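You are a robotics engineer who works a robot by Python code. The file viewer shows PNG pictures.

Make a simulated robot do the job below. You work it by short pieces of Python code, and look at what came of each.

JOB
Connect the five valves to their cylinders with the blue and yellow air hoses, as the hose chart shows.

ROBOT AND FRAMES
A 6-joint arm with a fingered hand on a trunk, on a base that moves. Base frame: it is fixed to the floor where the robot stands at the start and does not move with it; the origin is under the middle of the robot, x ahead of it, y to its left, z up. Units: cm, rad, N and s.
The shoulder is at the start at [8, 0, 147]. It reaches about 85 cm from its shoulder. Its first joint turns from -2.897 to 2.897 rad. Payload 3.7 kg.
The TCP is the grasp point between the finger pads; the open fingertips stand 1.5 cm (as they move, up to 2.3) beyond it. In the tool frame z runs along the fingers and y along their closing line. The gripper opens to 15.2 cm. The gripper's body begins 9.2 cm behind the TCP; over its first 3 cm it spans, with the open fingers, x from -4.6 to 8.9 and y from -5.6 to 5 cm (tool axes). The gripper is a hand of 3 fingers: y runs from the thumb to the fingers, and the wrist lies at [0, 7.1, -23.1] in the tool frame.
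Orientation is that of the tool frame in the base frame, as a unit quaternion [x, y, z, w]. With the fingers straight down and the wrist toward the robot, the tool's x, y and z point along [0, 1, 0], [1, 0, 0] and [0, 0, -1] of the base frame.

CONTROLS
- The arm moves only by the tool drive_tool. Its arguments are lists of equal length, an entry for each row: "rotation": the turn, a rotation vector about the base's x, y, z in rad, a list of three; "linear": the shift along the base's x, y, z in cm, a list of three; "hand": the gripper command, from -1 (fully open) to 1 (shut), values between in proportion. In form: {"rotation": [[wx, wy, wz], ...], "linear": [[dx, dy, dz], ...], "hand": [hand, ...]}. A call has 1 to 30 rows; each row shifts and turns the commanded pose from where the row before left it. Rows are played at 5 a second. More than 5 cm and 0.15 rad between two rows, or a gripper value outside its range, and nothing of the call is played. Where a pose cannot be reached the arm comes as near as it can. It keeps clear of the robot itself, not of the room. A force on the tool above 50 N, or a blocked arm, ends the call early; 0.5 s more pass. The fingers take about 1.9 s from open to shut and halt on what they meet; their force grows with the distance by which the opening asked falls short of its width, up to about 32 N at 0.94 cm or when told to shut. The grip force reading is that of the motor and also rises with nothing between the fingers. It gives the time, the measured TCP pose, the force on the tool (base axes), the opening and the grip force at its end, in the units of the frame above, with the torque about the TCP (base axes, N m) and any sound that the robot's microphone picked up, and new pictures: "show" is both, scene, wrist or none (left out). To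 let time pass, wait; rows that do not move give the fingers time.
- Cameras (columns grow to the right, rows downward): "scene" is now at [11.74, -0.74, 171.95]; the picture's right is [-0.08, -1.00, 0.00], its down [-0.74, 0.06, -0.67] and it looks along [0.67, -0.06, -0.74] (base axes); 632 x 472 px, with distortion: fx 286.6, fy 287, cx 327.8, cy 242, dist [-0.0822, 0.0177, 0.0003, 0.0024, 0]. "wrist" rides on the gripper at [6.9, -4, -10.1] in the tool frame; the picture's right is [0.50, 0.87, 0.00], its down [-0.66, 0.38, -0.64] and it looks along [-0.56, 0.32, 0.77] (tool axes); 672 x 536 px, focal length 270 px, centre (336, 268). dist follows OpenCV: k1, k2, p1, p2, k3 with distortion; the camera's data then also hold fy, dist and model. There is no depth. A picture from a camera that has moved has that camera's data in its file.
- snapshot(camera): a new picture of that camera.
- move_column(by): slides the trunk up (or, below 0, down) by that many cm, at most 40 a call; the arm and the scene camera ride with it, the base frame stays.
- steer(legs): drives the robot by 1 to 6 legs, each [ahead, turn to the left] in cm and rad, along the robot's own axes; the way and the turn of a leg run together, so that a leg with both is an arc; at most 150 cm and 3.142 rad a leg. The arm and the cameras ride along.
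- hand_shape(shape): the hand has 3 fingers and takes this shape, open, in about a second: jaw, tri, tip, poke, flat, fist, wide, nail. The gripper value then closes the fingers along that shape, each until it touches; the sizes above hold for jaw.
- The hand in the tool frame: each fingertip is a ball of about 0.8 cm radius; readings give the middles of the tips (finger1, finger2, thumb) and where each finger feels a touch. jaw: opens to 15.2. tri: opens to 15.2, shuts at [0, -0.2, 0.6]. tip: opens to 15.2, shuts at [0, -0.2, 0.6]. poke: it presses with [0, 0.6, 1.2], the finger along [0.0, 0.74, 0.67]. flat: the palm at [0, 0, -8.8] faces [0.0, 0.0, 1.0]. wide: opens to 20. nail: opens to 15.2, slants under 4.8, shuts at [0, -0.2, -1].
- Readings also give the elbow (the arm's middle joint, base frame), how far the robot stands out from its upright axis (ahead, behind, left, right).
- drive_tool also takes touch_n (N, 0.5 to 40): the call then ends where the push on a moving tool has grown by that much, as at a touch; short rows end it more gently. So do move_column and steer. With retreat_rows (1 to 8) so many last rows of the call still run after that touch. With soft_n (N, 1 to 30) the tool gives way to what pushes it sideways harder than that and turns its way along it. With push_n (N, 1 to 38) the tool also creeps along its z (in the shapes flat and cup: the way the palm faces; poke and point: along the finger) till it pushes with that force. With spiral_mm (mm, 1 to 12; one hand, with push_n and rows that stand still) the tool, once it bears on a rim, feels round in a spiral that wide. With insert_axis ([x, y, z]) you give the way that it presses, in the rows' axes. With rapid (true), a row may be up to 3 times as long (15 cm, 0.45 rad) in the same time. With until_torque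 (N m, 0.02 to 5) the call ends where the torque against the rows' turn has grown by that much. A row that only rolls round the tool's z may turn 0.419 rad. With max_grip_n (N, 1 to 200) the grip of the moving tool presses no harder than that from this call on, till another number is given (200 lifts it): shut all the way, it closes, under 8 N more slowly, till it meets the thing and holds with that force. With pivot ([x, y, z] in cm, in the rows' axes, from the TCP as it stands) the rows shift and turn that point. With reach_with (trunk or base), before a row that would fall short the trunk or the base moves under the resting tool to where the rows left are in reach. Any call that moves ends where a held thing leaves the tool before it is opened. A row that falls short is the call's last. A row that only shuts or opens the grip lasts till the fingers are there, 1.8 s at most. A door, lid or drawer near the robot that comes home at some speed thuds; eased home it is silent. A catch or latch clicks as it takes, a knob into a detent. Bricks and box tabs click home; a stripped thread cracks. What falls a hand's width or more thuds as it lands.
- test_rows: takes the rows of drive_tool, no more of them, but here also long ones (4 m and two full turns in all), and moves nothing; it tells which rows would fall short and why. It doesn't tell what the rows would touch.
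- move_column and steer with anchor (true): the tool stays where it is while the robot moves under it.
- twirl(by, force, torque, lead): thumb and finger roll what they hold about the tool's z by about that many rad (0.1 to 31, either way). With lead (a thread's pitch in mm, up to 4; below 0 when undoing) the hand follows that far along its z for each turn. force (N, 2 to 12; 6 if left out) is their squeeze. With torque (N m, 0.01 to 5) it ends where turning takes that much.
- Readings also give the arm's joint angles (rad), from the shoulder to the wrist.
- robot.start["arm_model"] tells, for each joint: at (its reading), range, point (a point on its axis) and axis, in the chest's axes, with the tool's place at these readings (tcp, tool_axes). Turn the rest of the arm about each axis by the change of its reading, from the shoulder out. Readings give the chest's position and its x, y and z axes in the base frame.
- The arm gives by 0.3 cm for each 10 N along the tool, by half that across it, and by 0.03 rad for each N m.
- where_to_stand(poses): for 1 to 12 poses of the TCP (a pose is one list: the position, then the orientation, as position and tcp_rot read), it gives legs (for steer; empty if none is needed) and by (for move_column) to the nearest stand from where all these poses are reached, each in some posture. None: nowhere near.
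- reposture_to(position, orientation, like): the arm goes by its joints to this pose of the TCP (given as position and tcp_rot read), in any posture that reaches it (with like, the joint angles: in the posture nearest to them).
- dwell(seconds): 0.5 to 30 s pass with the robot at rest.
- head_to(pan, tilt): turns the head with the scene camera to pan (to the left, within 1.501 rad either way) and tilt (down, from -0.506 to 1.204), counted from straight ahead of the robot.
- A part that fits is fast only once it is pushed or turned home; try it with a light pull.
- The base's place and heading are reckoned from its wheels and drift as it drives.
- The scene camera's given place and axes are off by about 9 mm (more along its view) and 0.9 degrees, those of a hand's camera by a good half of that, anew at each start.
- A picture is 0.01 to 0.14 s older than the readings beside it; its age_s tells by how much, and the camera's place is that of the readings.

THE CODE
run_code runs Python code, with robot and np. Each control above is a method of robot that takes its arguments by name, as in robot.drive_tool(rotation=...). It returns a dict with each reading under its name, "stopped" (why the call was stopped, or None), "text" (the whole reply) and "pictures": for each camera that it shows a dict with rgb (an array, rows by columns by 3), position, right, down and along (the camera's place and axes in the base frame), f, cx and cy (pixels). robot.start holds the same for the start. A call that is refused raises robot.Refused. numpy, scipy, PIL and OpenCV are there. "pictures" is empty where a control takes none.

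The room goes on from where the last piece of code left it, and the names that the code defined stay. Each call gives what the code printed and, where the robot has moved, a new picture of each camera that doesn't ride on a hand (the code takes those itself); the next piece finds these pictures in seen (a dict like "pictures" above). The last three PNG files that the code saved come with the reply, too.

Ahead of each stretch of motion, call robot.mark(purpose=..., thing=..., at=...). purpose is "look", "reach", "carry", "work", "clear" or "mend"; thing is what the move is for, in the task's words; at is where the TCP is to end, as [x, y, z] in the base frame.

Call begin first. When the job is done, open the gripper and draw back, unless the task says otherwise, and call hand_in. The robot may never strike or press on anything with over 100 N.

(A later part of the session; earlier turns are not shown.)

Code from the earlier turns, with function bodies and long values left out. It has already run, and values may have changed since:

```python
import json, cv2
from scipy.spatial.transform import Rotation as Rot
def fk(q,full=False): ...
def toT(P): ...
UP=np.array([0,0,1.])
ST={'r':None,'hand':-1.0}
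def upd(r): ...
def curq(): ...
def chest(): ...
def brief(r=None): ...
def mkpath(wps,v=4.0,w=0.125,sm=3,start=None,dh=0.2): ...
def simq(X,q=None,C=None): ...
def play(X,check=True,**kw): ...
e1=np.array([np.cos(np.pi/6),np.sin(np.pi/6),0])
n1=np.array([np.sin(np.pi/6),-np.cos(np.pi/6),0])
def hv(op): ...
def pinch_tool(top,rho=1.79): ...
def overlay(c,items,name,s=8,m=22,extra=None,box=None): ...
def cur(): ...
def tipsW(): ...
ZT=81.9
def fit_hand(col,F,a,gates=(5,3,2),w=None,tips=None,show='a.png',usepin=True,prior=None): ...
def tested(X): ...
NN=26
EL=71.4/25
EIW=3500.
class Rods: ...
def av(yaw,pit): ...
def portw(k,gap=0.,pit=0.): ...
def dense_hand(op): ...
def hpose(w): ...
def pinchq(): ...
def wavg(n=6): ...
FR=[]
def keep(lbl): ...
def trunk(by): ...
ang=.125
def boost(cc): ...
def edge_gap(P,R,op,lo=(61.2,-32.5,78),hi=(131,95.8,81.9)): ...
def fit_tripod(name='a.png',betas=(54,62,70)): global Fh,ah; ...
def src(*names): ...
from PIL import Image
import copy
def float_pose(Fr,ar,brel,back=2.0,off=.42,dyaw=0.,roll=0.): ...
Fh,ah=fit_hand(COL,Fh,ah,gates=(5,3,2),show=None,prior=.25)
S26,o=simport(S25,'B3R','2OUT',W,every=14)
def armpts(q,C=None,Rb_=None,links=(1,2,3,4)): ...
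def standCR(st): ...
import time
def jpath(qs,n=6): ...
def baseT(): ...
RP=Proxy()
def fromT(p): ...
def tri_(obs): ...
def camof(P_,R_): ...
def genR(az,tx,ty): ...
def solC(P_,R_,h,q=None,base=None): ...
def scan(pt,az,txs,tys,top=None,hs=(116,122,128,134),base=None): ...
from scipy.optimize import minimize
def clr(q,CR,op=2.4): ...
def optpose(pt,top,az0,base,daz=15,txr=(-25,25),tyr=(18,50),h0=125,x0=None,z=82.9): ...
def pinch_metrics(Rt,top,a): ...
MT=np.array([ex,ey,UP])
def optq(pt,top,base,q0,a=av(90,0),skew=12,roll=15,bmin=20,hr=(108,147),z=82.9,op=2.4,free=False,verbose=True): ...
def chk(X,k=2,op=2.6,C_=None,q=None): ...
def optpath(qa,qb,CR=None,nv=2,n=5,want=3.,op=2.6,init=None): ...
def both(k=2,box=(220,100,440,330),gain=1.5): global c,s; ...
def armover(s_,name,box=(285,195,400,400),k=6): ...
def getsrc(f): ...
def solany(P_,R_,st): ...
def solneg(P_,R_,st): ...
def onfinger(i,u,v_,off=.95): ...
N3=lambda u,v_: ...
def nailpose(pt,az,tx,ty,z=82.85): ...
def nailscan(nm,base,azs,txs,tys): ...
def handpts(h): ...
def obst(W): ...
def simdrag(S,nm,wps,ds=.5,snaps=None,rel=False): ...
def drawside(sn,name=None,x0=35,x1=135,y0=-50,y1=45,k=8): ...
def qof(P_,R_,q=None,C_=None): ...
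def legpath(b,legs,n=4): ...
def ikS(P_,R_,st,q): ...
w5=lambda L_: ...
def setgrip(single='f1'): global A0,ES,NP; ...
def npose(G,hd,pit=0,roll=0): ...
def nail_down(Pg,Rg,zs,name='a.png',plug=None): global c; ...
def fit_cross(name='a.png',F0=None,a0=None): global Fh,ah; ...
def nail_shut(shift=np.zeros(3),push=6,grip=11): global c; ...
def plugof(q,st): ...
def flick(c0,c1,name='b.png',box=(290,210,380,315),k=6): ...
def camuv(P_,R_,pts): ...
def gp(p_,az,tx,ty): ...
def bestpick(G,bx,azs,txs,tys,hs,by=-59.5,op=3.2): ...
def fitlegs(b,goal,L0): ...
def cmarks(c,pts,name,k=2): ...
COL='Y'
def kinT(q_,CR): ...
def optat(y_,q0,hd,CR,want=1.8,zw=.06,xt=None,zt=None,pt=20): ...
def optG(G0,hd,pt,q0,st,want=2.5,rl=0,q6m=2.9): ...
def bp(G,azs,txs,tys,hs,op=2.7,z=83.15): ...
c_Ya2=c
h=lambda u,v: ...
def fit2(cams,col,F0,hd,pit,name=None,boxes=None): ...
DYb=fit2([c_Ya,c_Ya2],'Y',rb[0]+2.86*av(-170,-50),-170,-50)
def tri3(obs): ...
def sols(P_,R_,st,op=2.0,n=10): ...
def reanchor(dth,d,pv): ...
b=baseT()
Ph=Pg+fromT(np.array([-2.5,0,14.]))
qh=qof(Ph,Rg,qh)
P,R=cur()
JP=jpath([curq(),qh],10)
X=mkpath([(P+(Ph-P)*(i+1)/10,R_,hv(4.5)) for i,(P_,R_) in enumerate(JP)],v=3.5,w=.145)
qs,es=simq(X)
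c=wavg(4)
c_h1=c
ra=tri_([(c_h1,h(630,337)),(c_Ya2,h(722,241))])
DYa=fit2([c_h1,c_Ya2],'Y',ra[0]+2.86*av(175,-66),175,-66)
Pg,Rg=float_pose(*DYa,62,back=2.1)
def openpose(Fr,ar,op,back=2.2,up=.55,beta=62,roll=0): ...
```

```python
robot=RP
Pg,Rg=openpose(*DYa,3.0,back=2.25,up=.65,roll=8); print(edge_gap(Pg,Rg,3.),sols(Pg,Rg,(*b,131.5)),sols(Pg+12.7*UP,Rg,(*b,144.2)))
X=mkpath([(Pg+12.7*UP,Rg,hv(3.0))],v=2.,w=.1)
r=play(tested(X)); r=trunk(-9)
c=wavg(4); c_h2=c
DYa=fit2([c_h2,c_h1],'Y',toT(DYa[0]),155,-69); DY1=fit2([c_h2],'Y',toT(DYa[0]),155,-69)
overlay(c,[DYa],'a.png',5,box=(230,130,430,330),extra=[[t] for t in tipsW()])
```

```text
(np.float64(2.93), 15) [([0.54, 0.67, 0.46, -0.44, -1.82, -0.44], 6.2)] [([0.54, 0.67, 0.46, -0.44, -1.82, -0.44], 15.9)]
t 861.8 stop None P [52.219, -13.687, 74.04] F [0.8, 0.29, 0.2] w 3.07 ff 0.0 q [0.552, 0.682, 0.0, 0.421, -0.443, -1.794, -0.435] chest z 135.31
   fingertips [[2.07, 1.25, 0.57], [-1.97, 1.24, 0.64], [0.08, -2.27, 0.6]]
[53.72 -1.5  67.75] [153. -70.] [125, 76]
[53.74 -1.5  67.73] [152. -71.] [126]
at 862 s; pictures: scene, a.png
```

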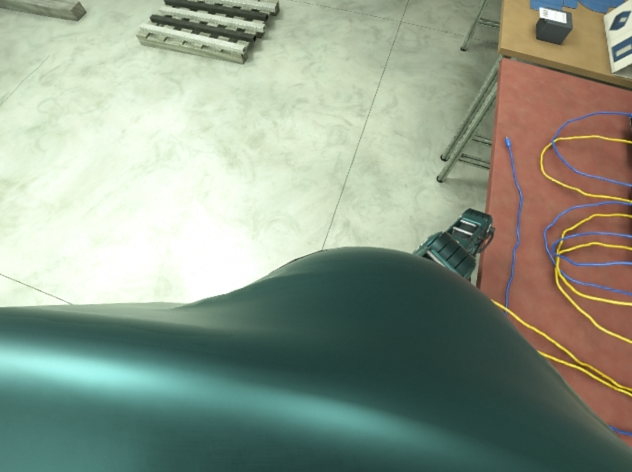

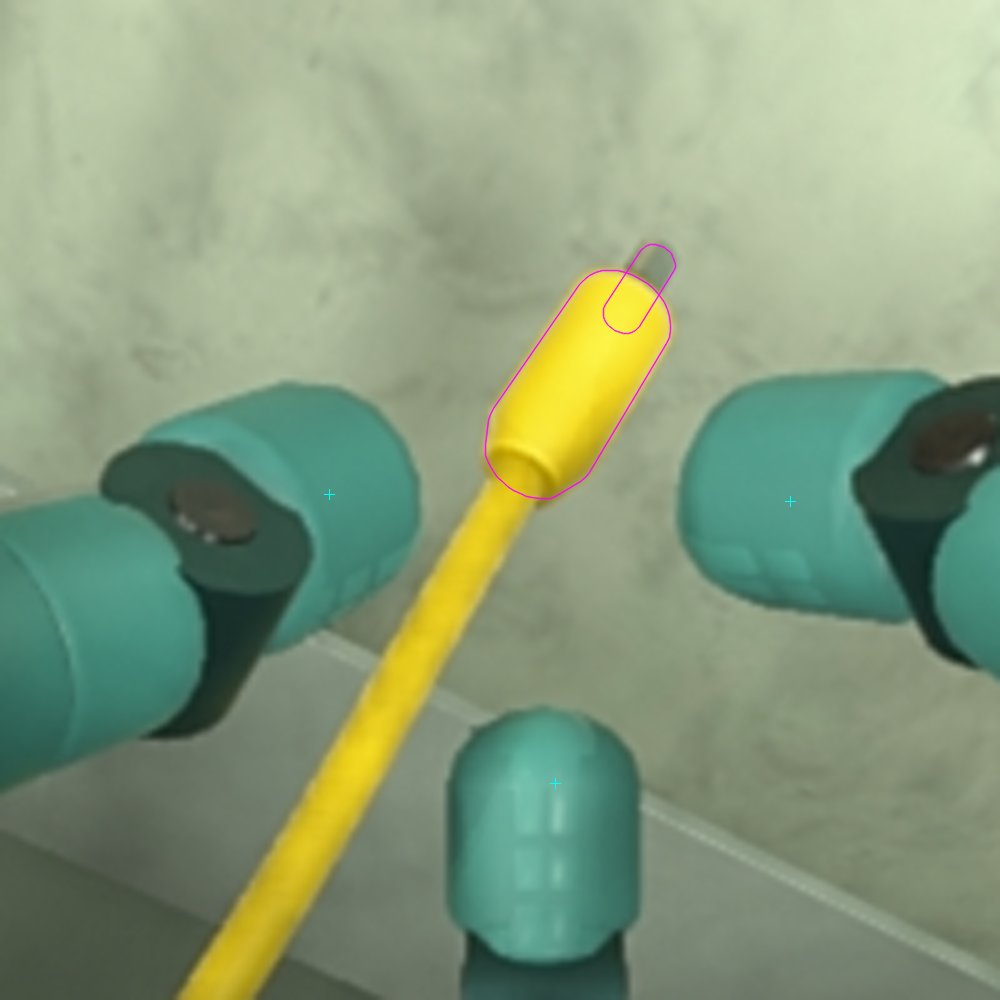

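```python
robot=RP
tz=chest()[0][2]
for ro in (2,-3,-8):
    Pg,Rg=openpose(*DYa,3.0,back=2.25,up=.65,roll=ro); print(ro,edge_gap(Pg,Rg,3.),sols(Pg,Rg,(*b,tz-3.5)),toT(Pg-cur()[0]))
Pg,Rg=openpose(*DYa,3.0,back=2.25,up=.65,roll=-3)
X=mkpath([(Pg+3.5*UP,Rg,hv(3.0))],v=1.,w=.06)
r=play(tested(X)); r=trunk(-3.5)
c=wavg(4); c_h3=c
def relplug(F_,a_):
    P,R=cur(); t=tipsW(); G=t[1:].mean(0); u_=R@e1; u_-=a_*(a_@u_); u_/=np.linalg.norm(u_); l_=np.cross(u_,a_)
    print('left',((F_-G)@l_).round(2),'up',((F_-G)@u_).round(2),'back',((F_-G)@a_).round(2),'beta',(90-np.degrees(np.arctan2((R.T@a_)@e1,(R.T@a_)[2]))).round(1),'skew',np.degrees(np.arcsin((R.T@a_)@n1)).round(1)); return l_,u_,G
DY1=fit2([c_h3],'Y',toT(DYa[0]),153,-70); relplug(*DY1); DYa=fit2([c_h3,c_h2,c_h1],'Y',toT(DYa[0]),153,-70); relplug(*DYa)
overlay(c,[DYa],'a.png',6,box=(250,170,420,340),extra=[[t] for t in tipsW()])
```

```text
2 (np.float64(3.33), 15) [([0.53, 0.59, 0.6, -0.48, -1.82, -0.48], 6.7)] [-0.08 -0.09 -4.01]
-3 (np.float64(3.65), 14) [([0.52, 0.5, 0.77, -0.53, -1.83, -0.57], 7.2)] [-0.1  -0.15 -4.01]
-8 (np.float64(3.92), 14) [([0.51, 0.43, 0.89, -0.57, -1.82, -0.65], 7.6)] [-0.13 -0.2  -4.01]
t 864.0 stop None P [51.909, -13.704, 69.99] F [0.6, 0.09, 0.1] w 3.07 ff 0.0 q [0.527, 0.492, 0.0, 0.782, -0.531, -1.833, -0.581] chest z 131.87
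   fingertips [[2.07, 1.25, 0.57], [-1.97, 1.24, 0.64], [0.08, -2.27, 0.6]]
[53.88 -1.32 67.25] [164. -65.] [161]
left -0.46 up 0.03 back 2.6 beta 56.6 skew 4.4
[53.7  -1.47 67.66] [153. -70.] [155, 126, 76]
left -0.05 up 0.48 back 2.26 beta 61.9 skew -0.0
at 864 s; pictures: scene, a.png
```

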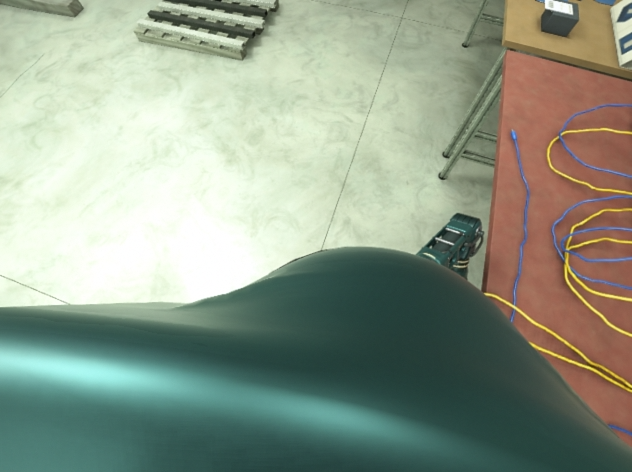

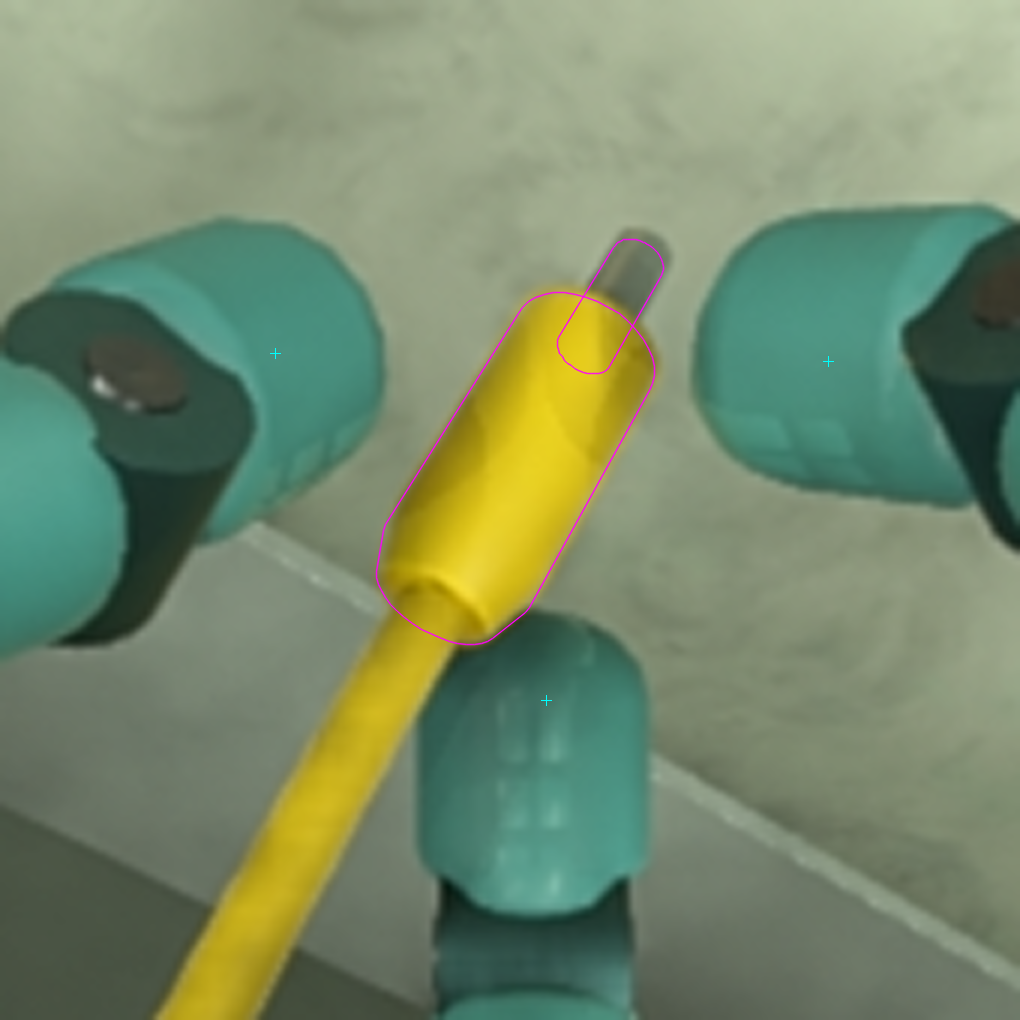

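```python
robot=RP
for f_ in FR:
    if f_['lbl']=='tripod':
        t=np.array(f_['r']['fingertips']); print(f_['r']['time'],'back',((f_['Fh']-t)@f_['ah']).round(2),'beta',round(90-np.degrees(np.arctan2(f_['ah']@e1,f_['ah'][2])),1),'w',f_['r']['grip_width'])
def shut(shift=np.zeros(3),grip=14):
    global c
    r=upd(robot.drive_tool(rotation=[[0,0,0]]*4,linear=[list(shift)]+[[0,0,0]]*3,hand=[ST['hand']]+[1.]*3,max_grip_n=grip)); ST['hand']=1.; brief(); c=wavg(4)
    fit_tripod(); keep('tripod'); t=np.array(r['fingertips']); print('back',((Fh-t)@ah).round(2),'beta',round(90-np.degrees(np.arctan2(ah@e1,ah[2])),1),'skew',np.degrees(np.arcsin(ah@n1)).round(1))
l_,u_,G=relplug(*DYa)
shut(-.1*u_+.08*DYa[1])
```

```text
256.8 back [1.32 1.82 2.01] beta 69.4 w 1.08
280.3 back [-0.49  1.1   0.82] beta 43.2 w 1.22
284.1 back [1.69 2.19 2.64] beta 67.7 w 1.14
307.8 back [1.36 1.99 2.09] beta 62.1 w 1.85
333.5 back [1.83 2.96 2.37] beta 59.3 w 0.74
353.0 back [1.49 2.   2.28] beta 63.2 w 2.15
356.4 back [0.98 1.94 2.22] beta 63.2 w 2.0
358.6 back [1.53 2.17 2.19] beta 71.4 w 1.02
375.5 back [0.86 1.59 1.67] beta 69.1 w 1.6
421.5 back [0.91 1.55 1.72] beta 58.5 w 1.47
452.5 back [1.13 1.75 1.88] beta 68.4 w 1.37
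488.5 back [0.93 1.41 1.48] beta 73.9 w 1.08
528.7 back [1.14 1.52 1.86] beta 70.0 w 1.94
left -0.05 up 0.48 back 2.26 beta 61.9 skew -0.0
t 865.8 stop None P [52.118, -13.806, 69.85] F [0.2, 0.4, -0.2] w 1.22 ff 9.7 q [0.527, 0.497, 0.0, 0.764, -0.529, -1.822, -0.574] chest z 131.87
   mean force [-0.04, 0.05, -0.21]
   fingertips [[0.7, 0.39, 0.47], [-1.25, 0.67, 0.68], [-0.02, -1.49, 0.66]]
   touch [[0.3, 0.14, 0.76], [-0.84, 0.13, 0.54], [-0.24, -0.96, 0.44]]
   joints allow a turn about the tool's z of [3.665, -2.269]
inhand F [0.16 0.03 2.27] a [0.34 0.18 0.92] beta 67.3 lat 0.9 d [1.3  1.25 1.27] back [1.41 1.83 1.82] n 53 22 rms 0.41
d23 2.49 offset(touch) 0.14 offset(fit) 0.22 top 0.8 True
world [53.93 -1.7  67.62] [155.65 -75.55]
back [1.41 1.83 1.82] beta 67.3 skew 0.9
at 866 s; pictures: scene, a.png
```

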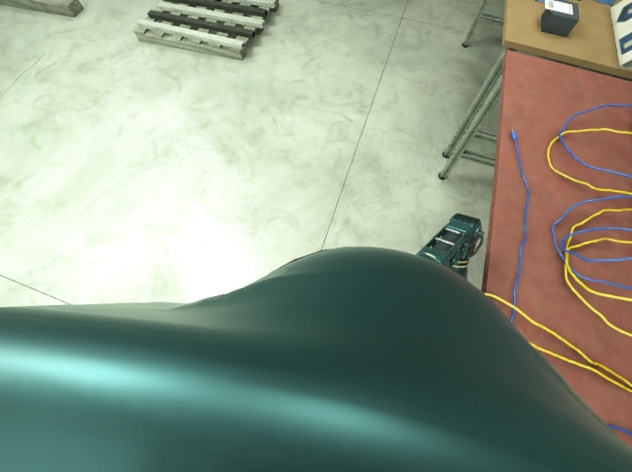

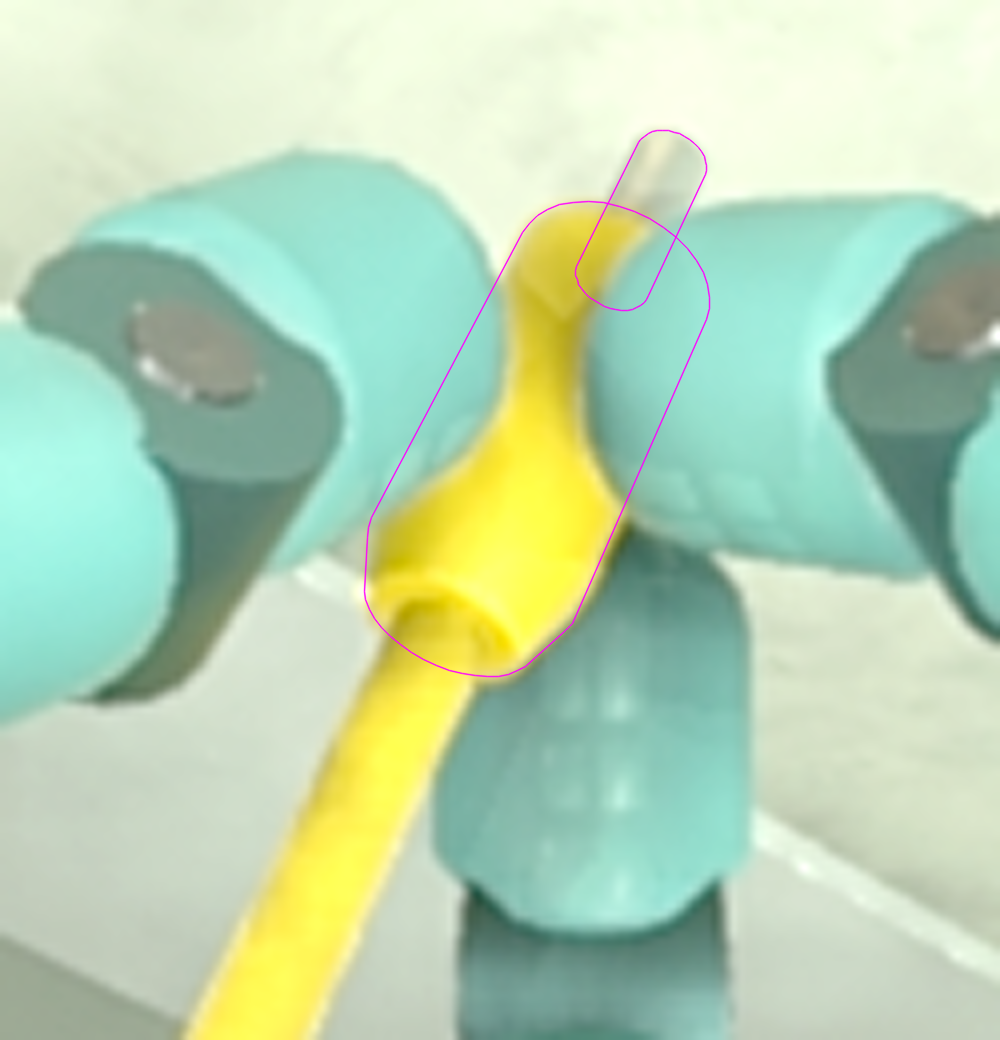

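```python
robot=RP
robot=RP
class RodsE(Rods):
    def __init__(S,hoses,fixed=(),eiw=1500.):
        H=dict(hoses); H['E0']=np.c_[np.full(NN,61.8),-33.3+EL*np.arange(NN),np.full(NN,81.6)]; H['E1']=np.c_[np.full(NN,61.8),38.+EL*np.arange(NN),np.full(NN,81.6)]
        Rods.__init__(S,H); S.B*=eiw/EIW; S.B3*=eiw/EIW; fx=np.zeros(S.n,bool)
        for k in list(fixed)+['E0','E1']:
            h_=S.names.index(k); fx[h_*NN:(h_+1)*NN]=True
            for i in range(NN): S.fix[h_*NN+i]=S.x[h_*NN+i].copy()
        S.rad[-2*(NN-1):]=.3; k=~(fx[S.e[S.I]]&fx[S.e[S.J]]); S.I,S.J=S.I[k],S.J[k]
    def tpen(S,x): return np.maximum(ZT+S.nr-x[:,2],0)*((x[:,0]>61.8)&(x[:,1]>-33.3)&(x[:,1]<94.5)&(x[:,2]>80.5))
    def rod(S,k): h_=S.names.index(k); return S.x[h_*NN:(h_+1)*NN]
def poly3(pts):
    pts=np.array([list(p_)+[ZT+.35]*(3-len(p_)) for p_ in pts],float); s_=np.r_[0,np.cumsum(np.linalg.norm(np.diff(pts,axis=0),axis=1))]
    cs=CubicSpline(s_,pts,bc_type='natural')(np.linspace(0,s_[-1]*1.1,500)); s2=np.r_[0,np.cumsum(np.linalg.norm(np.diff(cs,axis=0),axis=1))]
    o=np.array([np.interp(EL*np.arange(NN),s2,cs[:,i]) for i in range(3)]).T; on=o[:,0]>61.8; o[on,2]=np.maximum(o[on,2],ZT+.33); return o
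from scipy.interpolate import CubicSpline
t0=time.time()
for eiw in (800,1200,1800):
    S=RodsE({'Yb':poly3([(53.1,-12.6,70.4),(56.5,-12.7,77.5),(61.3,-13,82.3),(68,-14,83),(80,-15),(100,-18),(115,-20)])},eiw=eiw)
    for i in range(60): S.step()
    F_,a_=S.pose('YbL'); print(eiw,F_.round(1),ang(a_).round(0),S.pose('YbR')[0].round(1),round(time.time()-t0,1))
```

```text
800 [ 53.5 -13.5  69.1] [175. -68.] [116.8 -20.2  82.5] 0.4
1200 [ 51.8 -11.8  70.5] [173. -59.] [116.8 -20.3  82.5] 0.7
1800 [ 50.1 -11.7  72.2] [173. -48.] [116.9 -20.3  82.6] 1.0
at 866 s; pictures: none, as the robot has not moved
```

```python
robot=RP
EIW2=950.
def kinJ(q_,CR):
    P_,R_=fk(q_); Rt=MT@CR[1]@R_; G=toT(CR[0]+CR[1]@(P_+R_@(Fh-2*ah))); a_=Rt@ah; t=Rt@(e1-ah*(e1@ah)); t/=np.linalg.norm(t)
    u=UP-a_*a_[2]; u/=np.linalg.norm(u); return G,a_,np.degrees(np.arctan2(np.cross(u,t)@a_,u@t))
def optJ(G0,hd,pt,q0,st,want=2.5,wp=3.,wa=15.,wr=40.,wq=.6,verbose=True):
    CR=standCR(st); a0=av(hd,pt); q0=np.array(q0,float)
    def cost(v):
        G,a_,ro=kinJ(v,CR); return (((G-G0)/wp)**2).sum()+(np.degrees(np.linalg.norm(a_-a0))/wa)**2+(ro/wr)**2+wq*((v-q0)**2).sum()
    o=minimize(cost,q0,method='SLSQP',bounds=[(-2.0,2.0),(-.28,2.0),(.55,2.48),(-2.2,2.2),(-1.92,-.3),(-2.9,2.9)],constraints=[dict(type='ineq',fun=lambda v:np.array([x for k,x in clr(v,CR,1.4).items() if k!='cam-table'])-want)],options=dict(maxiter=40,eps=2e-3,ftol=.003))
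    G,a_,ro=kinJ(o.x,CR)
    if verbose: print(o.x.round(2),G.round(1),ang(a_).round(0),round(ro))
    return o.x
def simQ(S,nm,Q,sts,ds=.5,every=8):
    "drag a rod end through joint-space waypoints Q at stands sts"
    out=[]; sn=[]
    for i in range(len(Q)-1):
        A_=kinJ(Q[i],standCR(sts[i])); B_=kinJ(Q[i+1],standCR(sts[i+1])); n=int(max(np.linalg.norm(A_[0]-B_[0])/ds,np.abs(Q[i+1]-Q[i]).max()/.025,1))+1; ld=[]
        for t in np.linspace(0,1,n+1)[1:]:
            G,a_,ro=kinJ(Q[i]*(1-t)+Q[i+1]*t,standCR(np.array(sts[i])*(1-t)+np.array(sts[i+1])*t)); S.clamp(nm,G+2*a_,a_); S.step(); ld.append(S.load(nm))
        F2,a2=S.pose(nm[:2]+('R' if nm[2]=='L' else 'L')); print(i+1,G.round(0),ang(a_).round(0),'load',np.array(ld)[np.abs(ld).argmax(0),range(5)].round(0),'tail',F2.round(1),ang(a2).round(0)); sn.append(S.rod(nm[:2]).copy())
    return sn
b=baseT(); st=(*b,chest()[0][2]); q_=curq(); QL=[q_]; print(kinJ(q_,standCR(st)))
for G_,hd,pt in [((49.5,-.5,76),160,-45),((46.5,1,88),150,-5),((46,3,104),125,25),((46,5,121),95,40),((44,8,137),70,45)]:
    q_=optJ(np.array(G_,float),hd,pt,q_,st); QL.append(q_)
YA0=poly3([(53.9,-1.7,67.7),(56.3,-2.8,75),(61.3,-4.5,82.3),(68,-6,83),(78,-10),(90,-15),(100,-17.5),(112,-20)])
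S=RodsE({'Ya':YA0},eiw=EIW2); G,a_,_=kinJ(QL[0],standCR(st)); S.clamp('YaL',G+2*a_,a_)
for i in range(30): S.step()
print(S.pose('YaR')[0])
sn=simQ(S,'YaL',QL+[QL[-1]],[st]*len(QL)+[(*b,147)])
```

```text
(array([54.6 , -2.34, 69.49]), array([-0.23,  0.1 , -0.97]), np.float64(0.09611632276658601))
[ 0.68  0.32  1.33 -0.25 -1.92 -1.3 ] [49.8 -0.2 75.1] [163. -46.] -18
[ 1.05  0.16  1.64  0.57 -1.92 -1.5 ] [46.4  1.6 87.1] [147.  -5.] -50
[ 1.15  0.04  1.97  1.24 -1.92 -0.73] [ 45.9   3.4 103.5] [121.  29.] -38
[ 1.07  0.13  2.33  1.57 -1.68  0.16] [ 46.    5.1 120.6] [96. 44.] -10
[ 0.89  0.47  2.48  1.51 -1.37  0.82] [ 44.4   8.4 136.7] [79. 51.] 15
[113.18 -20.26  82.55]
1 [50. -0. 75.] [163. -46.] load [41. -2.  4. 17. -7.] tail [113.5 -20.4  82.5] [-11.   1.]
2 [46.  2. 87.] [147.  -5.] load [-46.  -9. -37. 131.  51.] tail [111.7 -20.2  82.5] [-13.   1.]
3 [ 46.   3. 104.] [121.  29.] load [-46. -21. -38. 132. 110.] tail [104.3 -18.4  82.5] [-17.   1.]
4 [ 46.   5. 121.] [96. 44.] load [-52. -21. -41. 158. 109.] tail [ 92.2 -14.4  82.6] [-19.   2.]
5 [ 44.   8. 137.] [79. 51.] load [-59. -21. -45. 177. 105.] tail [75.3 -7.8 82.5] [-23. -12.]
6 [ 44.   8. 152.] [79. 51.] load [-1325.   -36.  -686.   895.    60.] tail [48.7  3.9 82.4] [-26. -83.]
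at 866 s; pictures: none, as the robot has not moved
```

```python
robot=RP
def hosegap(xs,q_,st,skip=2):
    CR=standCR(st); P_,Rt=fk(q_); hp=dense_hand(1.3); Wh=toT(CR[0]+(P_+hp[:,:3]@Rt.T)@CR[1].T); Q=np.vstack([xs[skip:-1]*(1-t)+xs[skip+1:]*t for t in (0,.33,.67)])
    d=np.linalg.norm(Wh[:,None]-Q[None],axis=2)-hp[:,3:4]-.33; A=toT(np.vstack(list(armpts(q_,*CR).values())))
    return d.min().round(1),int(d.min(1).argmin()),np.linalg.norm(A[:,None]-Q[None],axis=2).min().round(1)
for i in range(5): print(hosegap(sn[i],QL[i+1],st))
X=mkpath([(P_,R_,None) for P_,R_ in jpath(QL,4)],v=3.2,w=.11)
qs,es=simq(X); print(len(X),es.max(),qs[:,4].min(),qs[:,2].max())
for x_,q_ in zip(X[::3],qs[::3]): print(toT(x_[:3]).round(1),q_.round(2),edge_gap(x_[:3],Rot.from_quat(x_[3:7]).as_matrix(),1.3),round(clr(q_,chest(),1.3)['arm-table'],1))
tested(X);
```

```text
(np.float64(1.5), 20, np.float64(8.3))
(np.float64(1.4), 20, np.float64(9.5))
(np.float64(1.6), 20, np.float64(9.9))
(np.float64(1.8), 12, np.float64(9.9))
(np.float64(1.6), 12, np.float64(9.4))
35 0.0009906154643714612 -1.9286989725252268 2.479936694655999
[53.8 -1.6 69.9] [ 0.53  0.49  0.77 -0.53 -1.82 -0.58] (np.float64(3.82), 15) 7.1
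[52.2 -0.6 71. ] [ 0.58  0.43  0.97 -0.44 -1.86 -0.82] (np.float64(4.16), 27) 6.9
[49.9  0.2 74.1] [ 0.65  0.35  1.24 -0.31 -1.9  -1.16] (np.float64(4.47), 27) 8.0
[47.9  0.8 77.3] [ 0.76  0.29  1.41 -0.07 -1.92 -1.34] (np.float64(5.1), 27) 8.7
[46.6  1.6 81.3] [ 0.9   0.23  1.53  0.23 -1.92 -1.42] (np.float64(5.94), 27) 8.9
[46.   1.8 87. ] [ 1.04  0.17  1.64  0.54 -1.92 -1.47] (np.float64(7.9), 27) 10.2
[46.   3.3 93.7] [ 1.09  0.12  1.76  0.83 -1.93 -1.22] (np.float64(11.63), 27) 13.2
[ 45.8   3.6 101. ] [ 1.14  0.06  1.91  1.12 -1.93 -0.87] (np.float64(16.63), 27) 17.5
[ 46.6   4.5 109.5] [ 1.13  0.07  2.08  1.35 -1.85 -0.46] (np.float64(22.78), 30) 22.6
[ 46.3   5.2 118.8] [ 1.08  0.12  2.28  1.52 -1.72  0.03] (np.float64(28.96), 30) 23.4
[ 46.    7.  127.9] [ 0.99  0.28  2.4   1.55 -1.54  0.45] (np.float64(35.67), 30) 23.0
[ 44.5   8.1 136. ] [ 0.9   0.45  2.47  1.51 -1.39  0.78] (np.float64(41.57), 30) 22.5
at 866 s; pictures: scene
```

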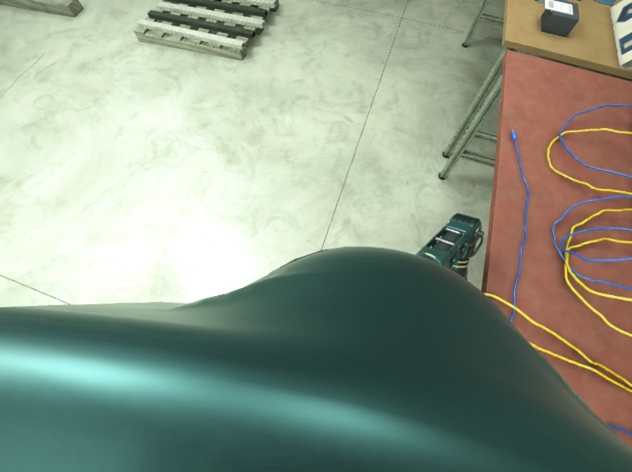

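```python
robot=RP
c_old=c
robot.mark(purpose='carry',thing='yellow hose to valve 1 IN',at=hpose(portw('1IN',-1.3))[0].tolist())
X=mkpath([(P_,R_,None) for P_,R_ in jpath([curq()]+QL[1:4],4)],v=3.2,w=.11)
r=play(tested(X)); brief()
def gripcheck(name='c.png'):
    global c,Fh,ah
    c=wavg(3); Fh,ah=fit_hand(COL,Fh,ah,show=None,gates=(5,3,2),prior=.25); pinchq(); flick(c_old,c,name,box=(290,195,380,300))
    Image.fromarray(c['rgb']).resize((1008,804),Image.LANCZOS).save('a.png')
gripcheck()
```

```text
t 870.9 stop None P [45.234, -7.148, 104.03] F [0.5, -0.0, 0.2] w 1.31 ff 14.3 q [1.148, 0.038, 0.0, 1.969, 1.237, -1.911, -0.731] chest z 131.87
   fingertips [[0.63, 0.3, 0.48], [-1.21, 0.75, 0.52], [-0.06, -1.41, 0.48]]
   touch [[0.16, 0.06, 0.72], [-0.9, 0.33, 0.5], [-0.28, -1.01, 0.51]]
   joints allow a turn about the tool's z of [0.175, -2.094]
inhand F [0.01 0.09 2.31] a [0.3  0.2  0.93] beta 69.0 lat -1.3 d [1.26 1.23 1.22] back [1.48 1.9  2.03] n 48 16 rms 0.56
d23 2.45 offset(touch) 0.03 offset(fit) 0.07 top 0.7 True
at 871 s; pictures: scene, c.png, a.png
```

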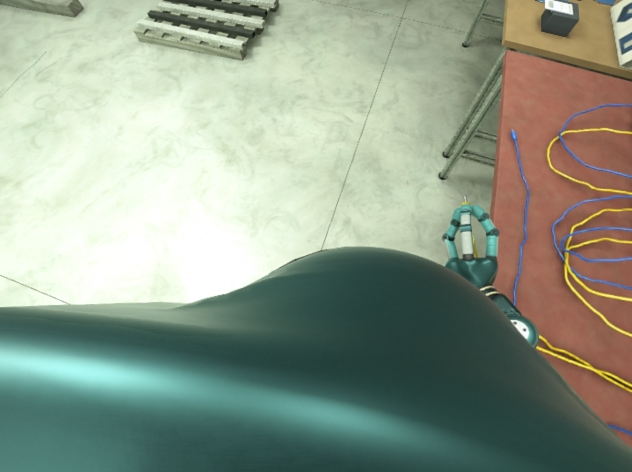

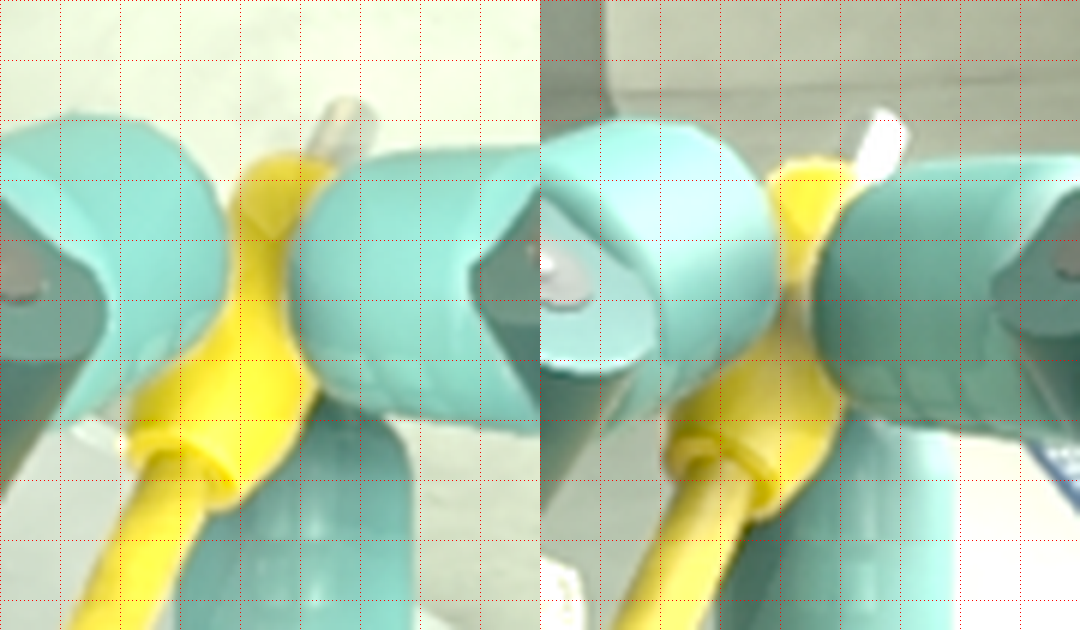

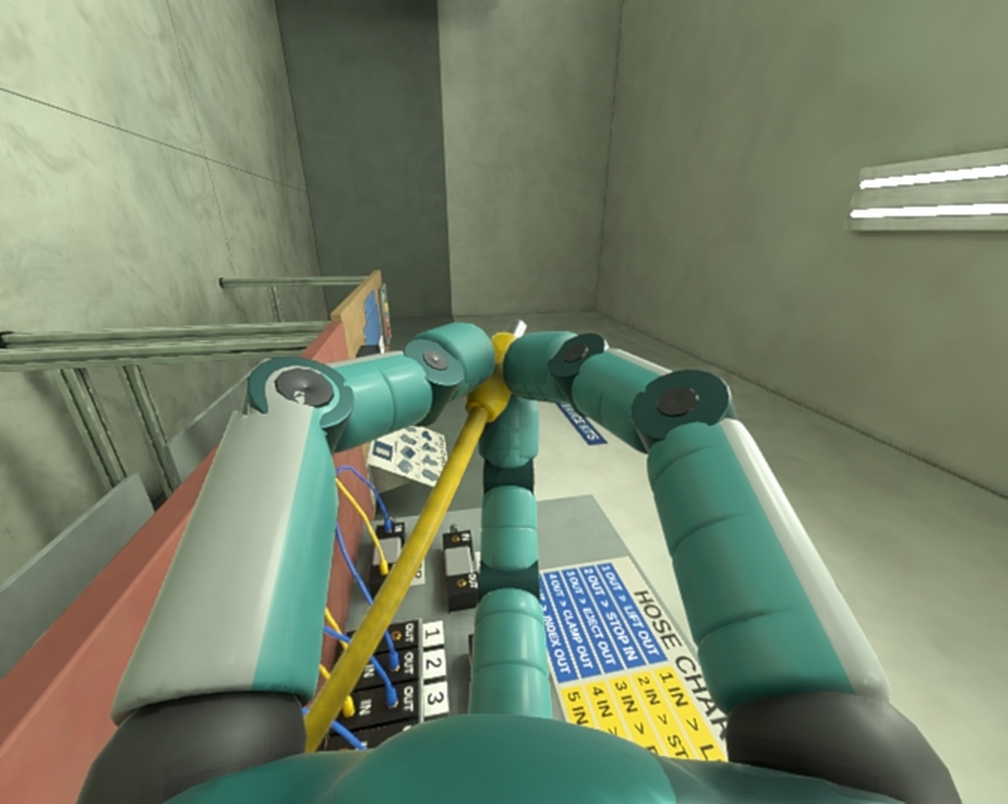

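```python
robot=RP
for f_ in FR:
    if f_['r']['time']>250 and f_['lbl'] in ('tripod','look','aim','in'):
        r_=f_['r']; t=np.array(r_['fingertips']); tc=r_.get('touch',[None]*3); a_=f_['ah']; u=e1-a_*(e1@a_); u/=np.linalg.norm(u)
        print(r_['time'],f_['lbl'],'ff',r_['finger_force'],'top',np.hypot(*t[0,:2]).round(2),'d23',np.linalg.norm(t[1]-t[2]).round(2),'r2,r3',np.hypot(t[1:,0],t[1:,1]).round(2),'off touch',None if tc[1] is None or tc[2] is None else (((np.array(tc[1])+tc[2])/2-(t[1]+t[2])/2)@u).round(2),'fit',((f_['Fh']-(t[1]+t[2])/2)@u).round(2),'beta',round(90-np.degrees(np.arctan2(a_@e1,a_[2]))))
```

```text
256.8 tripod ff 9.7 top 1.16 d23 2.33 r2,r3 [1.38 1.31] off touch 0.23 fit 0.53 beta 69
260.9 look ff 9.5 top 1.16 d23 2.33 r2,r3 [1.38 1.31] off touch 0.2 fit 0.54 beta 70
262.0 aim ff 9.6 top 1.16 d23 2.33 r2,r3 [1.38 1.31] off touch 0.22 fit 0.54 beta 71
264.1 in ff 13.6 top 1.16 d23 2.27 r2,r3 [1.38 1.27] off touch 0.28 fit 0.53 beta 72
280.3 tripod ff 9.6 top 1.4 d23 2.34 r2,r3 [1.47 1.22] off touch 0.2 fit -0.0 beta 43
284.1 tripod ff 12.3 top 1.27 d23 2.34 r2,r3 [1.47 1.22] off touch 0.25 fit 0.63 beta 68
289.0 look ff 14.5 top 1.24 d23 2.42 r2,r3 [1.49 1.27] off touch 0.2 fit 0.46 beta 69
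289.9 aim ff 14.0 top 1.24 d23 2.42 r2,r3 [1.49 1.27] off touch 0.16 fit 0.45 beta 70
292.1 in ff 13.9 top 1.24 d23 2.42 r2,r3 [1.49 1.27] off touch 0.23 fit 0.46 beta 70
307.8 tripod ff 10.6 top 1.04 d23 2.63 r2,r3 [1.41 1.64] off touch 0.08 fit 0.33 beta 62
313.4 look ff 10.2 top 0.79 d23 2.63 r2,r3 [1.41 1.64] off touch 0.12 fit 0.24 beta 66
314.5 aim ff 9.5 top 0.65 d23 2.63 r2,r3 [1.41 1.64] off touch 0.11 fit 0.21 beta 65
316.9 in ff 13.8 top 0.65 d23 2.63 r2,r3 [1.41 1.64] off touch 0.12 fit 0.19 beta 66
333.5 tripod ff 0.1 top 0.72 d23 2.74 r2,r3 [1.84 1.35] off touch -0.2 fit -0.09 beta 59
353.0 tripod ff 13.9 top 0.82 d23 2.6 r2,r3 [1.42 1.64] off touch -0.0 fit 0.16 beta 63
356.4 tripod ff 14.0 top 1.42 d23 2.21 r2,r3 [1.49 1.05] off touch 0.12 fit 0.02 beta 63
358.6 tripod ff 3.3 top 1.68 d23 2.73 r2,r3 [2.23 0.81] off touch None fit 0.77 beta 71
375.5 tripod ff 10.1 top 1.27 d23 2.39 r2,r3 [0.95 1.69] off touch 0.21 fit 0.42 beta 69
380.0 look ff 9.3 top 1.21 d23 2.39 r2,r3 [0.95 1.69] off touch 0.19 fit 0.44 beta 71
381.1 aim ff 9.9 top 1.21 d23 2.39 r2,r3 [0.95 1.69] off touch 0.2 fit 0.46 beta 71
383.3 in ff 13.9 top 1.21 d23 2.39 r2,r3 [0.95 1.69] off touch 0.19 fit 0.48 beta 71
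421.5 tripod ff 10.3 top 1.04 d23 2.37 r2,r3 [1.45 1.26] off touch 0.06 fit 0.2 beta 59
426.8 look ff 13.7 top 1.04 d23 2.33 r2,r3 [1.39 1.26] off touch 0.08 fit 0.34 beta 65
427.9 aim ff 14.2 top 1.04 d23 2.23 r2,r3 [1.39 1.19] off touch 0.09 fit 0.3 beta 66
430.1 in ff 14.0 top 1.04 d23 2.23 r2,r3 [1.39 1.19] off touch 0.08 fit 0.28 beta 66
452.5 tripod ff 14.5 top 1.31 d23 2.2 r2,r3 [1.18 1.4 ] off touch 0.3 fit 0.61 beta 68
461.5 look ff 13.4 top 1.28 d23 2.12 r2,r3 [1.18 1.28] off touch 0.29 fit 0.59 beta 76
462.6 aim ff 14.0 top 1.28 d23 2.12 r2,r3 [1.18 1.28] off touch 0.25 fit 0.59 beta 77
465.7 in ff 14.0 top 1.28 d23 2.12 r2,r3 [1.18 1.28] off touch 0.21 fit 0.6 beta 78
488.5 tripod ff 10.3 top 1.27 d23 2.31 r2,r3 [1.45 1.2 ] off touch 0.18 fit 0.66 beta 74
495.4 look ff 9.7 top 1.27 d23 2.26 r2,r3 [1.45 1.13] off touch 0.11 fit 0.57 beta 75
500.3 aim ff 9.8 top 1.19 d23 2.24 r2,r3 [1.45 1.14] off touch 0.23 fit 0.55 beta 76
503.1 in ff 13.8 top 1.16 d23 2.28 r2,r3 [1.45 1.16] off touch 0.2 fit 0.53 beta 74
528.7 tripod ff 14.1 top 1.3 d23 2.28 r2,r3 [1.23 1.39] off touch 0.27 fit 0.55 beta 70
534.9 look ff 9.7 top 1.24 d23 2.41 r2,r3 [1.33 1.41] off touch 0.16 fit 0.51 beta 68
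535.9 aim ff 9.9 top 1.24 d23 2.41 r2,r3 [1.33 1.41] off touch 0.14 fit 0.51 beta 69
539.5 in ff 14.0 top 1.14 d23 2.32 r2,r3 [1.24 1.41] off touch 0.12 fit 0.52 beta 69
865.8 tripod ff 9.7 top 0.8 d23 2.49 r2,r3 [1.42 1.49] off touch 0.14 fit 0.22 beta 67
at 871 s; pictures: none, as the robot has not moved
```

```python
robot=RP
def mkS():
    S=RodsE({'Ya':YA0,'B4':S26.x[S26.names.index('B4')*NN:][:NN].copy()},fixed=('B4',),eiw=EIW2); G,a_,_=kinJ(QL[0],standCR(st)); S.clamp('YaL',G+2*a_,a_)
    for i in range(30): S.step()
    return S
import io,contextlib
S0_=mkS()
with contextlib.redirect_stdout(io.StringIO()): simQ(S0_,'YaL',QL[:4],[st]*4)
def tryrest2(W,tz=None):
    S=copy.deepcopy(S0_); Q=[curq()]; st2=st if tz is None else (*b,tz)
    for w in W: Q.append(optJ(np.array(w[:3],float),w[3],w[4],Q[-1],st2,want=1.5,wp=.7,wa=8,wr=25,wq=.2))
    sn=simQ(S,'YaL',Q,[st2]*len(Q)); P_,R_=jpath([Q[-1],Q[-1]],1)[0]; print('edge gap held',edge_gap(P_,R_,1.4),edge_gap(P_,R_,3.))
    S.unclamp('YaL')
    for i in range(80): S.step()
    F_,a_=S.pose('YaL'); print('free',F_.round(1),ang(a_).round(0),'tail',S.pose('YaR')[0].round(1))
    Pg,Rg=float_pose(fromT(F_),fromT(a_),62); print('regrip',edge_gap(Pg,Rg,3.),sols(Pg,Rg,st2)); return Q,S
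Qa,Sa=tryrest2([(56,14,96,115,10),(57,20,87,115,-10),(55.5,20,82,122,-22)])
Qb,Sb=tryrest2([(55,12,96,115,10),(55,16,87,120,-10),(53.5,15,80,128,-30)])
```

```text
[ 0.97  0.48  1.36  0.9  -1.89 -0.62] [55.9 14.  96. ] [112.   9.] -24
[ 0.77  0.53  1.18  0.5  -1.6  -0.54] [57.2 19.8 87.3] [105.  -9.] -33
[ 0.65  0.57  1.01  0.17 -1.47 -0.73] [55.8 20.3 81.6] [114. -24.] -47
1 [56. 14. 96.] [112.   9.] load [-37. -16. -33. 154.  99.] tail [104.3 -18.3  82.5] [-17.   1.]
2 [57. 20. 87.] [105.  -9.] load [ 13.   6. -24. 152. -66.] tail [104.4 -18.4  82.5] [-18.   1.]
3 [56. 20. 82.] [114. -24.] load [ 15.   4. -23. 124. -53.] tail [104.5 -18.4  82.5] [-18.   1.]
edge gap held (np.float64(3.17), 12) (np.float64(2.73), 11)
free [55.9  1.2 57.5] [154. -86.] tail [103.4 -18.1  82.5]
regrip (np.float64(7.69), 27) []
[ 1.    0.41  1.46  0.92 -1.92 -0.61] [54.9 12.  96. ] [112.  10.] -24
[ 0.78  0.41  1.39  0.39 -1.63 -0.8 ] [55.2 16.7 87.4] [115. -12.] -46
[ 0.66  0.53  1.11  0.1  -1.72 -0.8 ] [53.3 14.9 80.1] [124. -32.] -38
1 [55. 12. 96.] [112.  10.] load [-37. -16. -33. 148. 100.] tail [104.3 -18.3  82.5] [-17.   1.]
2 [55. 17. 87.] [115. -12.] load [ 21.   7. -21. 142. -90.] tail [104.5 -18.4  82.5] [-17.   1.]
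3 [53. 15. 80.] [124. -32.] load [  34.    4.  -18.  122. -101.] tail [104.8 -18.5  82.5] [-18.   1.]
edge gap held (np.float64(3.75), 13) (np.float64(3.61), 13)
free [55.5 -5.1 56.2] [166. -86.] tail [103.7 -18.1  82.5]
regrip (np.float64(9.29), 27) []
at 871 s; pictures: none, as the robot has not moved
```

```python
robot=RP
def rodof(S,k): h_=S.names.index(k); return S.x[h_*NN:(h_+1)*NN].copy()
def withfixed(S,mov,fixed):
    H={k:rodof(S,k) for k in mov}; H.update(fixed); S2=RodsE(H,fixed=tuple(fixed),eiw=EIW2)
    for i,p_ in S.fix.items():
        k=S.names[i//NN]
        if k in mov: S2.fix[S2.names.index(k)*NN+i%NN]=p_
    return S2
def topdraw(S,sn=(),name='a.png',k=9,x0=40,x1=122,y0=-40,y1=98):
    im=np.full(((x1-x0)*k,(y1-y0)*k,3),230,np.uint8); f=lambda p_:(int((y1-p_[1])*k),int((x1-p_[0])*k))
    cv2.rectangle(im,f((61.5,-33.3)),f((130.6,95)),(190,130,120),-1); cv2.rectangle(im,f((106.4,-17)),f((112.4,81)),(60,60,60),-1)
    for y_ in range(-40,100,10): cv2.putText(im,str(y_),f((x0+1,y_)),0,.45,(0,0,0),1)
    for x_ in sn: cv2.polylines(im,[np.array([f(p_) for p_ in x_])],False,(0,140,0),1)
    for nm_ in S.names:
        if nm_[0]!='E': cv2.polylines(im,[np.array([f(p_) for p_ in rodof(S,nm_)])],False,(255,225,0) if nm_[0]=='Y' else (30,70,255),3)
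    Image.fromarray(im).save(name)
for k in S26.names: print(k,rodof(S26,k)[[0,12,-1]].round(0).tolist())
S1_=withfixed(S0_,['Ya'],{k:rodof(S26,k) for k in S26.names})
Q=[curq()]; sts=[st]
for w in [(56,15,101,105,22),(69,25,94,88,12)]: Q.append(optJ(np.array(w[:3],float),w[3],w[4],Q[-1],st,wp=1,wq=.3)); sts.append(st)
st2=(*legpath(b,[[42,0]])[-1],st[3]); Q.append(Q[-1]); sts.append(st2); print(st2)
for w in [(65,72,86,108,-2),(57.5,78,82,122,-16)]: Q.append(optJ(np.array(w[:3],float),w[3],w[4],Q[-1],st2,want=1.,wp=.7,wa=8,wr=25,wq=.2)); sts.append(st2)
t0=time.time(); S=copy.deepcopy(S1_); sn=simQ(S,'YaL',Q,sts); print(time.time()-t0); topdraw(S,sn)
```

```text
Y1 [[106.0, 32.0, 86.0], [82.0, 13.0, 82.0], [106.0, -8.0, 89.0]]
B1 [[106.0, 32.0, 92.0], [79.0, 20.0, 82.0], [106.0, 5.0, 89.0]]
Y2 [[106.0, 20.0, 86.0], [80.0, 6.0, 86.0], [106.0, -2.0, 105.0]]
B2 [[106.0, 20.0, 92.0], [80.0, 10.0, 85.0], [106.0, 11.0, 105.0]]
B3 [[107.0, 70.0, 89.0], [81.0, 55.0, 83.0], [106.0, 36.0, 92.0]]
B4 [[67.0, 52.0, 83.0], [70.0, 18.0, 82.0], [68.0, -19.0, 83.0]]
Y3 [[106.0, 58.0, 89.0], [78.0, 50.0, 82.0], [106.0, 37.0, 86.0]]
[ 0.95  0.3   1.69  0.99 -1.68 -0.4 ] [ 55.8  14.5 100.9] [99. 18.] -27
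[ 0.71  0.57  1.12  0.39 -1.03 -0.15] [68.9 24.9 94. ] [75.  8.] -43
(np.float64(28.36314914136487), np.float64(2.92530045421052), np.float64(89.30122953495905), np.float64(131.87))
[ 0.62  0.75  0.55  0.23 -0.68 -0.59] [64.6 71.5 86.3] [95. -4.] -65
[ 0.42  0.74  0.55 -0.22 -0.69 -0.43] [56.1 75.  84.2] [103. -17.] -80
1 [ 56.  15. 101.] [99. 18.] load [-39. -17. -34. 139. 103.] tail [104.  -18.2  82.5] [-17.   1.]
2 [69. 25. 94.] [75.  8.] load [-14.   4. -30. 138. -19.] tail [104.  -18.2  82.5] [-17.   1.]
3 [69. 67. 94.] [75.  8.] load [-79. -44. -47. 141. 171.] tail [83.9  1.4 82.5] [-69.   1.]
4 [65. 72. 86.] [95. -4.] load [-40. -18. -38. 133.  96.] tail [82.2  4.7 82.5] [-71.   1.]
5 [56. 75. 84.] [103. -17.] load [-40. -17. -46. 163.  85.] tail [80.1 10.2 82.5] [-75.   1.]
7.329427003860474
at 871 s; pictures: a.png
```

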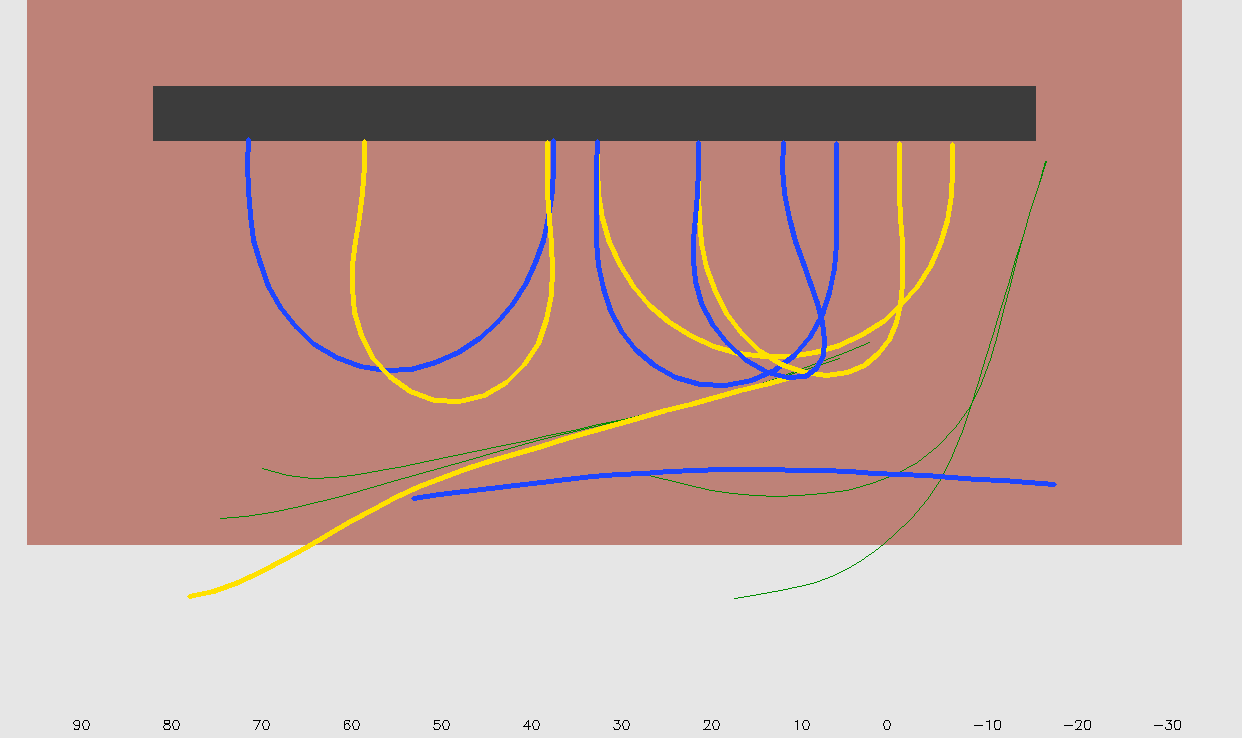

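```python
robot=RP
Q=[curq()]
for w in [(56,9,102,108,24),(66.5,15,97,88,15)]: Q.append(optJ(np.array(w[:3],float),w[3],w[4],Q[-1],st,wp=1,wq=.3))
X=mkpath([(P_,R_,None) for P_,R_ in jpath(Q,4)],v=3.2,w=.11)
c_old=c
r=play(tested(X)); brief(); gripcheck()
```

```text
[ 1.1   0.25  1.69  1.16 -1.79 -0.54] [ 55.9   9.  102. ] [102.  25.] -26
[ 0.93  0.34  1.55  0.77 -1.35 -0.17] [66.3 15.2 96.8] [74. 14.] -26
t 874.0 stop None P [67.386, 0.146, 97.73] F [-0.8, -0.19, -0.6] w 1.25 ff 14.1 q [0.923, 0.339, 0.0, 1.557, 0.764, -1.358, -0.155] chest z 131.87
   fingertips [[0.58, 0.5, 0.46], [-1.21, 0.75, 0.52], [0.01, -1.44, 0.55]]
   touch [[0.2, 0.07, 0.66], [-0.91, 0.33, 0.54], [-0.28, -1.05, 0.48]]
   joints allow a turn about the tool's z of [2.793, -2.618]
inhand F [-0.03 -0.04  2.29] a [0.28 0.15 0.95] beta 71.2 lat 0.5 d [1.35 1.26 1.25] back [1.48 1.89 1.86] n 46 16 rms 0.26
d23 2.51 offset(touch) 0.01 offset(fit) 0.05 top 0.77 True
at 874 s; pictures: scene, c.png, a.png
```

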